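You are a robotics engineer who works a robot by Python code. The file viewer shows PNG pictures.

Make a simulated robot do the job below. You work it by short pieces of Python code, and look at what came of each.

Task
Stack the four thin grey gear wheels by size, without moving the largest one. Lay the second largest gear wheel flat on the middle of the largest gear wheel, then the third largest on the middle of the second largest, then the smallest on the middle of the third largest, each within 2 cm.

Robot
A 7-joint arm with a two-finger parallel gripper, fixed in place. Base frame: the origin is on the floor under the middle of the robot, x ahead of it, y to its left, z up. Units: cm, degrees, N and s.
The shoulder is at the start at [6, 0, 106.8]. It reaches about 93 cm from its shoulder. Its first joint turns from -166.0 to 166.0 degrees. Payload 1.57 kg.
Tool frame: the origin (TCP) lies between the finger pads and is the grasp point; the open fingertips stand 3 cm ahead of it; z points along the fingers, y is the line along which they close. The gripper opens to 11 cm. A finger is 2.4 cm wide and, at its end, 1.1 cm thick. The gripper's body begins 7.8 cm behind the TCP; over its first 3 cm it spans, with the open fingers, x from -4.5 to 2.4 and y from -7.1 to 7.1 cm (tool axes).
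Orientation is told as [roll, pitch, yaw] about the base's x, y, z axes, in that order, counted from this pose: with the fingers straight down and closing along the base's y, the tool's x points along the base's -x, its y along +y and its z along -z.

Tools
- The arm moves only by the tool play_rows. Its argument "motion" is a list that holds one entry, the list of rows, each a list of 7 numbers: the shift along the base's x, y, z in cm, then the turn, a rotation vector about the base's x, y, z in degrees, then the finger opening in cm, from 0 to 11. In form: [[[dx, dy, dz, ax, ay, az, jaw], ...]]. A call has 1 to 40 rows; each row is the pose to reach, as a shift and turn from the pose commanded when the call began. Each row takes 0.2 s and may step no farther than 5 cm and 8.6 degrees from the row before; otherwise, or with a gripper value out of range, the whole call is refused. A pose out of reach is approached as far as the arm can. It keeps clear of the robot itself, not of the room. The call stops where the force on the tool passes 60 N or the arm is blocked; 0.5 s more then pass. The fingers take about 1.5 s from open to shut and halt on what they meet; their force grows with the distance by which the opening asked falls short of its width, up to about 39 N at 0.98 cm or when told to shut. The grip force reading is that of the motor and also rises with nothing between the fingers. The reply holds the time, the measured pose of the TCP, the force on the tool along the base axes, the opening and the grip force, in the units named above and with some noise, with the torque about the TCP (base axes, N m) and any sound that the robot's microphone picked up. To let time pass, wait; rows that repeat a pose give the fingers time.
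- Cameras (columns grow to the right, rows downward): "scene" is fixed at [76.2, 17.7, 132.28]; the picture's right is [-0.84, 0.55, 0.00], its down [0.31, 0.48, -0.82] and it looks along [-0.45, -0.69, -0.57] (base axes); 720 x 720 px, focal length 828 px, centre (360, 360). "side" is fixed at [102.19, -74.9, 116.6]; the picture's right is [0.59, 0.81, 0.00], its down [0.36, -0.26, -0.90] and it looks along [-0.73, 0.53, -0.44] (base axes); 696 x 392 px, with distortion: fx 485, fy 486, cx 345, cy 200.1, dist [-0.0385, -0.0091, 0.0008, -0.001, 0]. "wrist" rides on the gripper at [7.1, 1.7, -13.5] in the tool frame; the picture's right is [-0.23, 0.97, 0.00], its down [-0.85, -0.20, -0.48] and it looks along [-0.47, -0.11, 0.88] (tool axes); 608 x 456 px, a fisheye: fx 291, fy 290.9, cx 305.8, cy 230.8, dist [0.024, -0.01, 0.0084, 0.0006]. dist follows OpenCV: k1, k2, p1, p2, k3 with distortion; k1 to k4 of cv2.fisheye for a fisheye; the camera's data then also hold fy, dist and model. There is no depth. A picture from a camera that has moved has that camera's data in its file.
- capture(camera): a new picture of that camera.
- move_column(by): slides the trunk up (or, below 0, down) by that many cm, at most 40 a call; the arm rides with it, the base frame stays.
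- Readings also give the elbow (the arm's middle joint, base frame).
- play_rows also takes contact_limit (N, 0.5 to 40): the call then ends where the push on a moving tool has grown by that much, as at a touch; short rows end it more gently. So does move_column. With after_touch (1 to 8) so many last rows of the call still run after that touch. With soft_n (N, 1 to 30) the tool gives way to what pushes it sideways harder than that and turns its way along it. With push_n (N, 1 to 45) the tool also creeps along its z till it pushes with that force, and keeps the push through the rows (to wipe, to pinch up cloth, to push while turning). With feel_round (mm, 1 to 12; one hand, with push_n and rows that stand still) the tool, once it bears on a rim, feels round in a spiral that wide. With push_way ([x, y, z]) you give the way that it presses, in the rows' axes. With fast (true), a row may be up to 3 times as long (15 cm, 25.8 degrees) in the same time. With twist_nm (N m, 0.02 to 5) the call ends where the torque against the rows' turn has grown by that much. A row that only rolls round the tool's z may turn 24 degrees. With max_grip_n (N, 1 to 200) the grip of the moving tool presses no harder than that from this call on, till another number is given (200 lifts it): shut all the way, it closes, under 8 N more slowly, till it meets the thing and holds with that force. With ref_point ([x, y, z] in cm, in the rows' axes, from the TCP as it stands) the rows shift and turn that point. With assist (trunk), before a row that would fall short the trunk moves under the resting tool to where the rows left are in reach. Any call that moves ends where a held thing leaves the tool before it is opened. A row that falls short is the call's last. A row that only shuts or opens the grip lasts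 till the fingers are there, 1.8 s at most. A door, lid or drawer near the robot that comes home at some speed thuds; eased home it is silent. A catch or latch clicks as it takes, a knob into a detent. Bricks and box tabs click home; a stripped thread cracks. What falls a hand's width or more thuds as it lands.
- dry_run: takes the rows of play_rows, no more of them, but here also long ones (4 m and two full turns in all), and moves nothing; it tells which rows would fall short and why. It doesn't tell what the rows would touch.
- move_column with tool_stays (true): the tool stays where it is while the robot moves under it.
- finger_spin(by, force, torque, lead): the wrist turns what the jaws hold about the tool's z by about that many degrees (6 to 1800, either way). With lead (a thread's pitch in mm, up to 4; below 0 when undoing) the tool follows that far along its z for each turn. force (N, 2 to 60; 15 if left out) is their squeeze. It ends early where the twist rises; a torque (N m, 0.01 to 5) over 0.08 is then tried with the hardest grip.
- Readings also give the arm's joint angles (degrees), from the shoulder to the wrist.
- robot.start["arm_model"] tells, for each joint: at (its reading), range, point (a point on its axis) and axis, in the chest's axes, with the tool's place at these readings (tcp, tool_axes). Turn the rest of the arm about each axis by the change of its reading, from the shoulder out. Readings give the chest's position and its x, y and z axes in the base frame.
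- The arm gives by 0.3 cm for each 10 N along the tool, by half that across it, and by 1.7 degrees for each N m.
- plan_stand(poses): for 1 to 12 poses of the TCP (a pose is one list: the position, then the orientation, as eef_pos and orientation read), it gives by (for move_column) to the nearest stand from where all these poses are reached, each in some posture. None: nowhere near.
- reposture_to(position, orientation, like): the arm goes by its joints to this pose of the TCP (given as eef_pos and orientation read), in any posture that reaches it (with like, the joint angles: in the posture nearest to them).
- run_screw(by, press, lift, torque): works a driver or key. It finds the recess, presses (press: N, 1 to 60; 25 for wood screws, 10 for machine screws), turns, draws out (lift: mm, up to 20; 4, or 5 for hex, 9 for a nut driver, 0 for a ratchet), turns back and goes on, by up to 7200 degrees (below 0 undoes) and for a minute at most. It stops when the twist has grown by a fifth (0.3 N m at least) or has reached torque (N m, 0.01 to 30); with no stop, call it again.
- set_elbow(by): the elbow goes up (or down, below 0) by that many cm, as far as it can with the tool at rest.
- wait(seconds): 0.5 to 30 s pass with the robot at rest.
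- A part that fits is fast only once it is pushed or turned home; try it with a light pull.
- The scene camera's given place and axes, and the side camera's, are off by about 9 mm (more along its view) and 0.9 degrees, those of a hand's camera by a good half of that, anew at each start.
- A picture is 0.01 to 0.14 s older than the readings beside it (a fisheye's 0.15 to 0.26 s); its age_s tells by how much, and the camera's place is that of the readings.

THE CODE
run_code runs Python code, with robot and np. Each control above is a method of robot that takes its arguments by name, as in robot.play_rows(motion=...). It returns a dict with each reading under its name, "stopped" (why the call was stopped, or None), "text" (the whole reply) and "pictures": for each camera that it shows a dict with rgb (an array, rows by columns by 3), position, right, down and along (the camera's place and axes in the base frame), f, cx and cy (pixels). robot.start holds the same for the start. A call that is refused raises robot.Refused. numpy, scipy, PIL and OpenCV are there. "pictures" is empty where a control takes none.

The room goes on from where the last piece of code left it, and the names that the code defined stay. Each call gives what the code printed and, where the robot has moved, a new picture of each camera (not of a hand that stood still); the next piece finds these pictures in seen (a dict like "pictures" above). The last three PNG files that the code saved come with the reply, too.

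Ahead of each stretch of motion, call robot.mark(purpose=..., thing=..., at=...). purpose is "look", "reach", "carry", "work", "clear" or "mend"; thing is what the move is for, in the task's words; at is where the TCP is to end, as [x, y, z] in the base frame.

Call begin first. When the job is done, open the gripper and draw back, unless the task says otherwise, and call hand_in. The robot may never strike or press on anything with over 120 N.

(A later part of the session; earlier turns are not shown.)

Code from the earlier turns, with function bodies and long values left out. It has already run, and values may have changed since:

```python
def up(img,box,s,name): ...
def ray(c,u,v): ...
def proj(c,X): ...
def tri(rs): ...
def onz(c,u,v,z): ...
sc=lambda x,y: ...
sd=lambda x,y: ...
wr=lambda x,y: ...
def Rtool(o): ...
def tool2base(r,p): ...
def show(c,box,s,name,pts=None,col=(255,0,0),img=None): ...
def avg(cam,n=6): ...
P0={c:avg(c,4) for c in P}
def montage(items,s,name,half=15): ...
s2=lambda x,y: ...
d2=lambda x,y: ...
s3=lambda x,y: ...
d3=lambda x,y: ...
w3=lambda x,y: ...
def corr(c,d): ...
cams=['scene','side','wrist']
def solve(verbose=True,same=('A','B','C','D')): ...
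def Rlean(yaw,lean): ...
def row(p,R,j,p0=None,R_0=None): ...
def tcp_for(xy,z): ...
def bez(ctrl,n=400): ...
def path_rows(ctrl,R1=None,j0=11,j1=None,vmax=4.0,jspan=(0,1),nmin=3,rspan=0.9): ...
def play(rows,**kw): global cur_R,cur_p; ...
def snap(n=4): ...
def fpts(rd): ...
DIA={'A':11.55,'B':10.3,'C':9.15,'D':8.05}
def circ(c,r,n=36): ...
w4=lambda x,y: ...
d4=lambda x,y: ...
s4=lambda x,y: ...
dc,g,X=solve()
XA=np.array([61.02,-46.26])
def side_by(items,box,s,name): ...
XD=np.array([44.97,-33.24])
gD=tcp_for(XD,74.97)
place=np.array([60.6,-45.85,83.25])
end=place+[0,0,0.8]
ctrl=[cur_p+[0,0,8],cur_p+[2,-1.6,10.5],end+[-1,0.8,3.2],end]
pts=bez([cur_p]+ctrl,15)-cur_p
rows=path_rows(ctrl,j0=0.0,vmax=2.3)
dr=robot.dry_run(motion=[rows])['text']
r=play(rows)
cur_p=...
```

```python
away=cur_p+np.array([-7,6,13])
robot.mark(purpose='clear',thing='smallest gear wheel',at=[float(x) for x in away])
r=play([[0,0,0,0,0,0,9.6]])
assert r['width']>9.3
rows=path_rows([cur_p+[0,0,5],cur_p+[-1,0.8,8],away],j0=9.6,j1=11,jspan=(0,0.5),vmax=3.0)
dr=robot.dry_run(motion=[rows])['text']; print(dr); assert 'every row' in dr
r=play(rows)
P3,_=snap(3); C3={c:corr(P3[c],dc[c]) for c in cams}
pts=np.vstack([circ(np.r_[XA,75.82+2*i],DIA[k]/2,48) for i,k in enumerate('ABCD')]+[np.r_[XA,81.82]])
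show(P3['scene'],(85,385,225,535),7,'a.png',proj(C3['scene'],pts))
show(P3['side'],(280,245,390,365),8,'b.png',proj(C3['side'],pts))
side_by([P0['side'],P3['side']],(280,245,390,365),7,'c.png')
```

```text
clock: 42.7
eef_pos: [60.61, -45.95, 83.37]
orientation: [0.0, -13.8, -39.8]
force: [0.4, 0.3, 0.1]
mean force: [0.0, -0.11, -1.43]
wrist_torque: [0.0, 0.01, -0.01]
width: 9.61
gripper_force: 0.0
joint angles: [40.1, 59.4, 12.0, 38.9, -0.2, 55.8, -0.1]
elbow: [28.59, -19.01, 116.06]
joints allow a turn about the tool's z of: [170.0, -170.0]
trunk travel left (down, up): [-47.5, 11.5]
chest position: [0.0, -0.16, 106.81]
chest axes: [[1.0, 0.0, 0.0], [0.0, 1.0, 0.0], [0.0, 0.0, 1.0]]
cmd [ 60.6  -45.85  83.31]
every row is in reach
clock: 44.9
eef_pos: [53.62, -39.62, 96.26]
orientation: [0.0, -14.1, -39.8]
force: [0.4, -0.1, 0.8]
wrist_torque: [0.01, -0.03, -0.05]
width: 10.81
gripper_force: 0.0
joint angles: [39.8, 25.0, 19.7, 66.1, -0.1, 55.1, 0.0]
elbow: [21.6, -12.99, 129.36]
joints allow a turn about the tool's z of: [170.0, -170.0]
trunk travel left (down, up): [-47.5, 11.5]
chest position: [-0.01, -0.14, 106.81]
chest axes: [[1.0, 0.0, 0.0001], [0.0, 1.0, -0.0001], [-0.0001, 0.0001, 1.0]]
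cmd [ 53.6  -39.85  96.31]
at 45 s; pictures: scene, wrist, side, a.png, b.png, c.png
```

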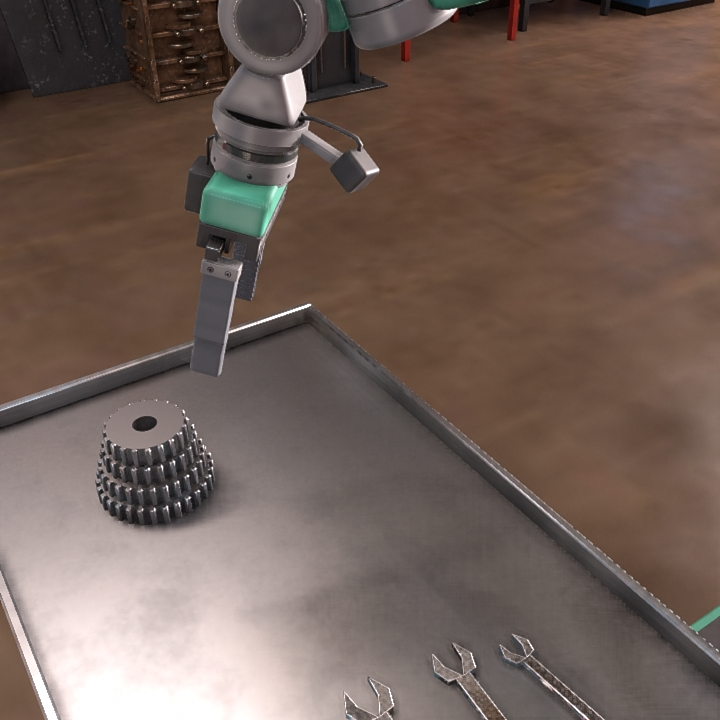

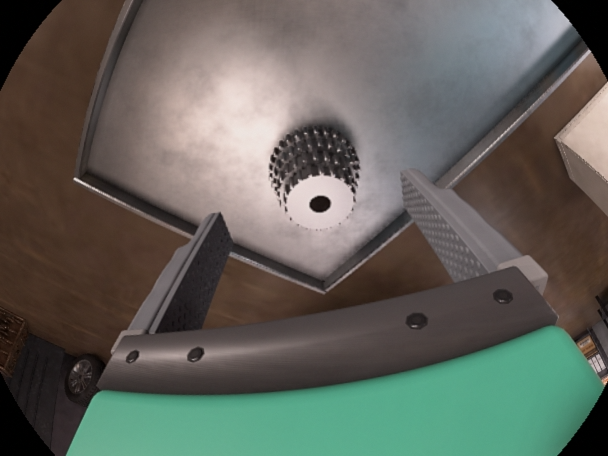

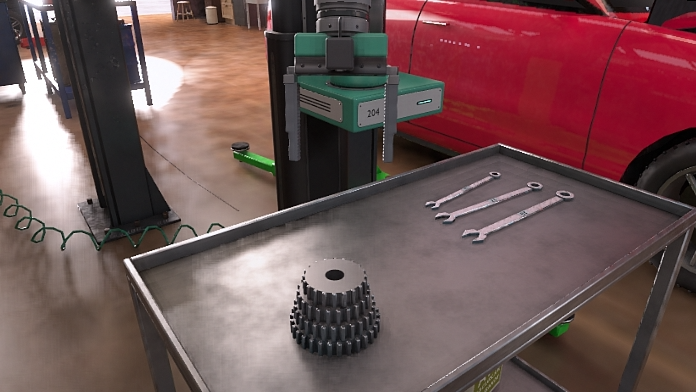

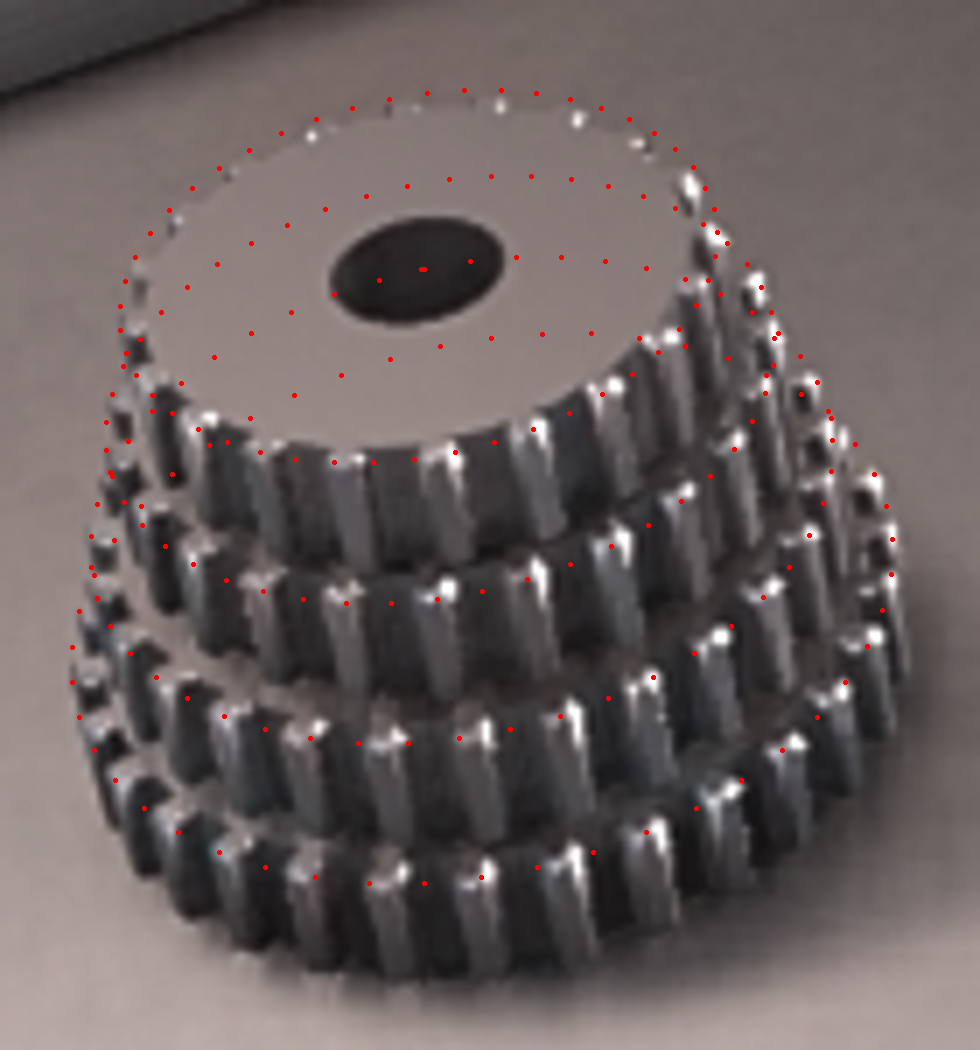

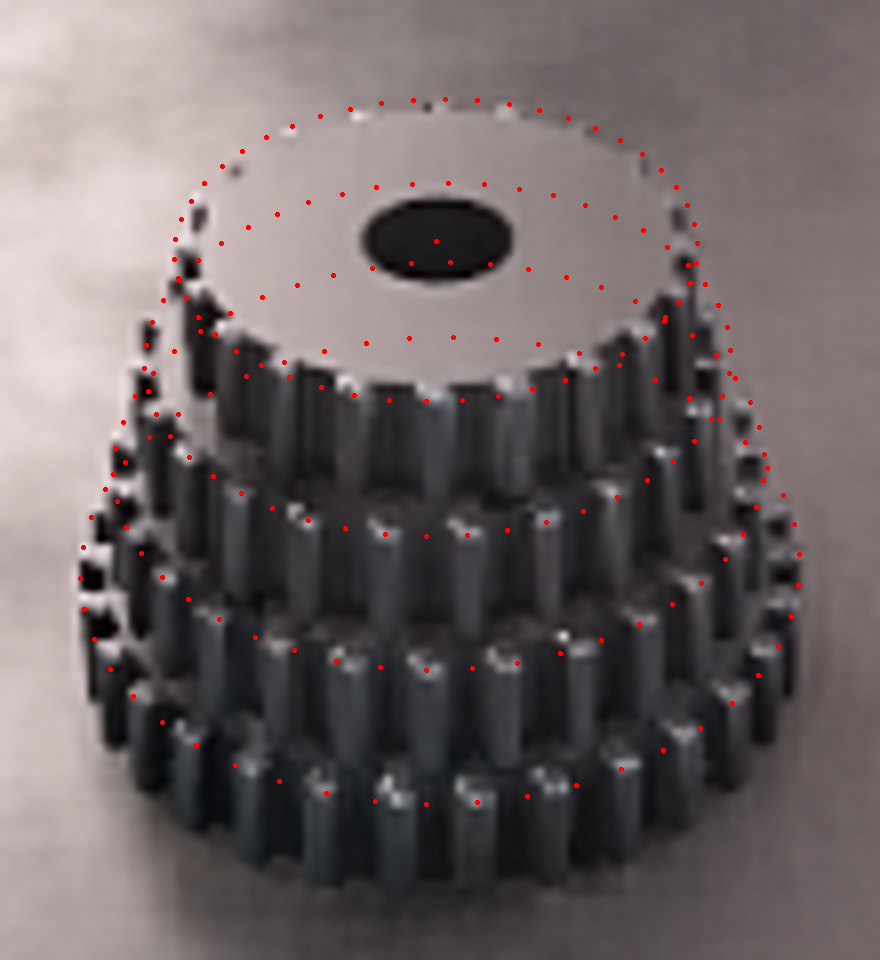

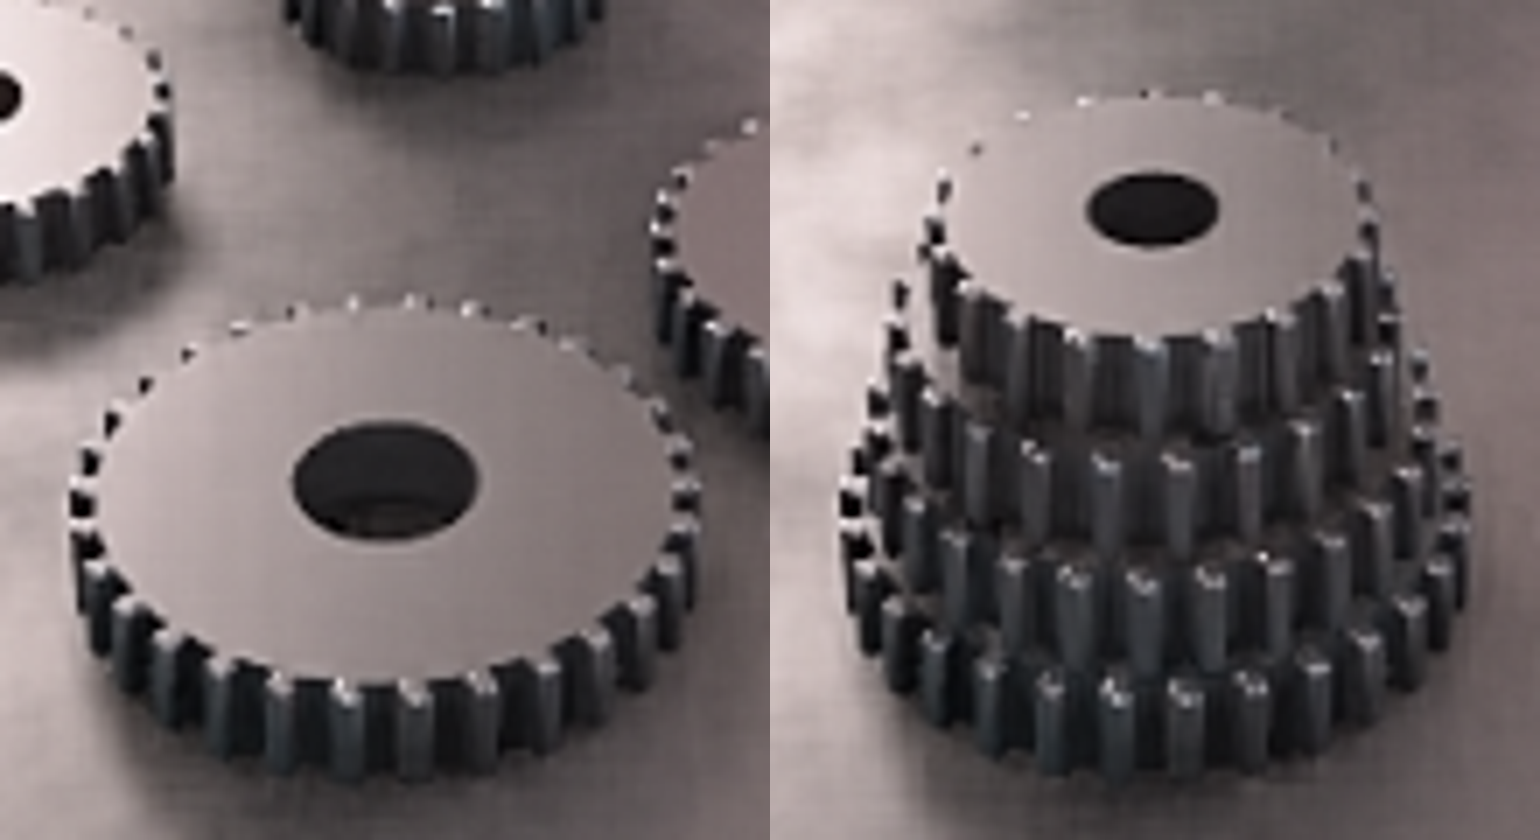

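Request:
hand_in()

```text
Handed in.
```

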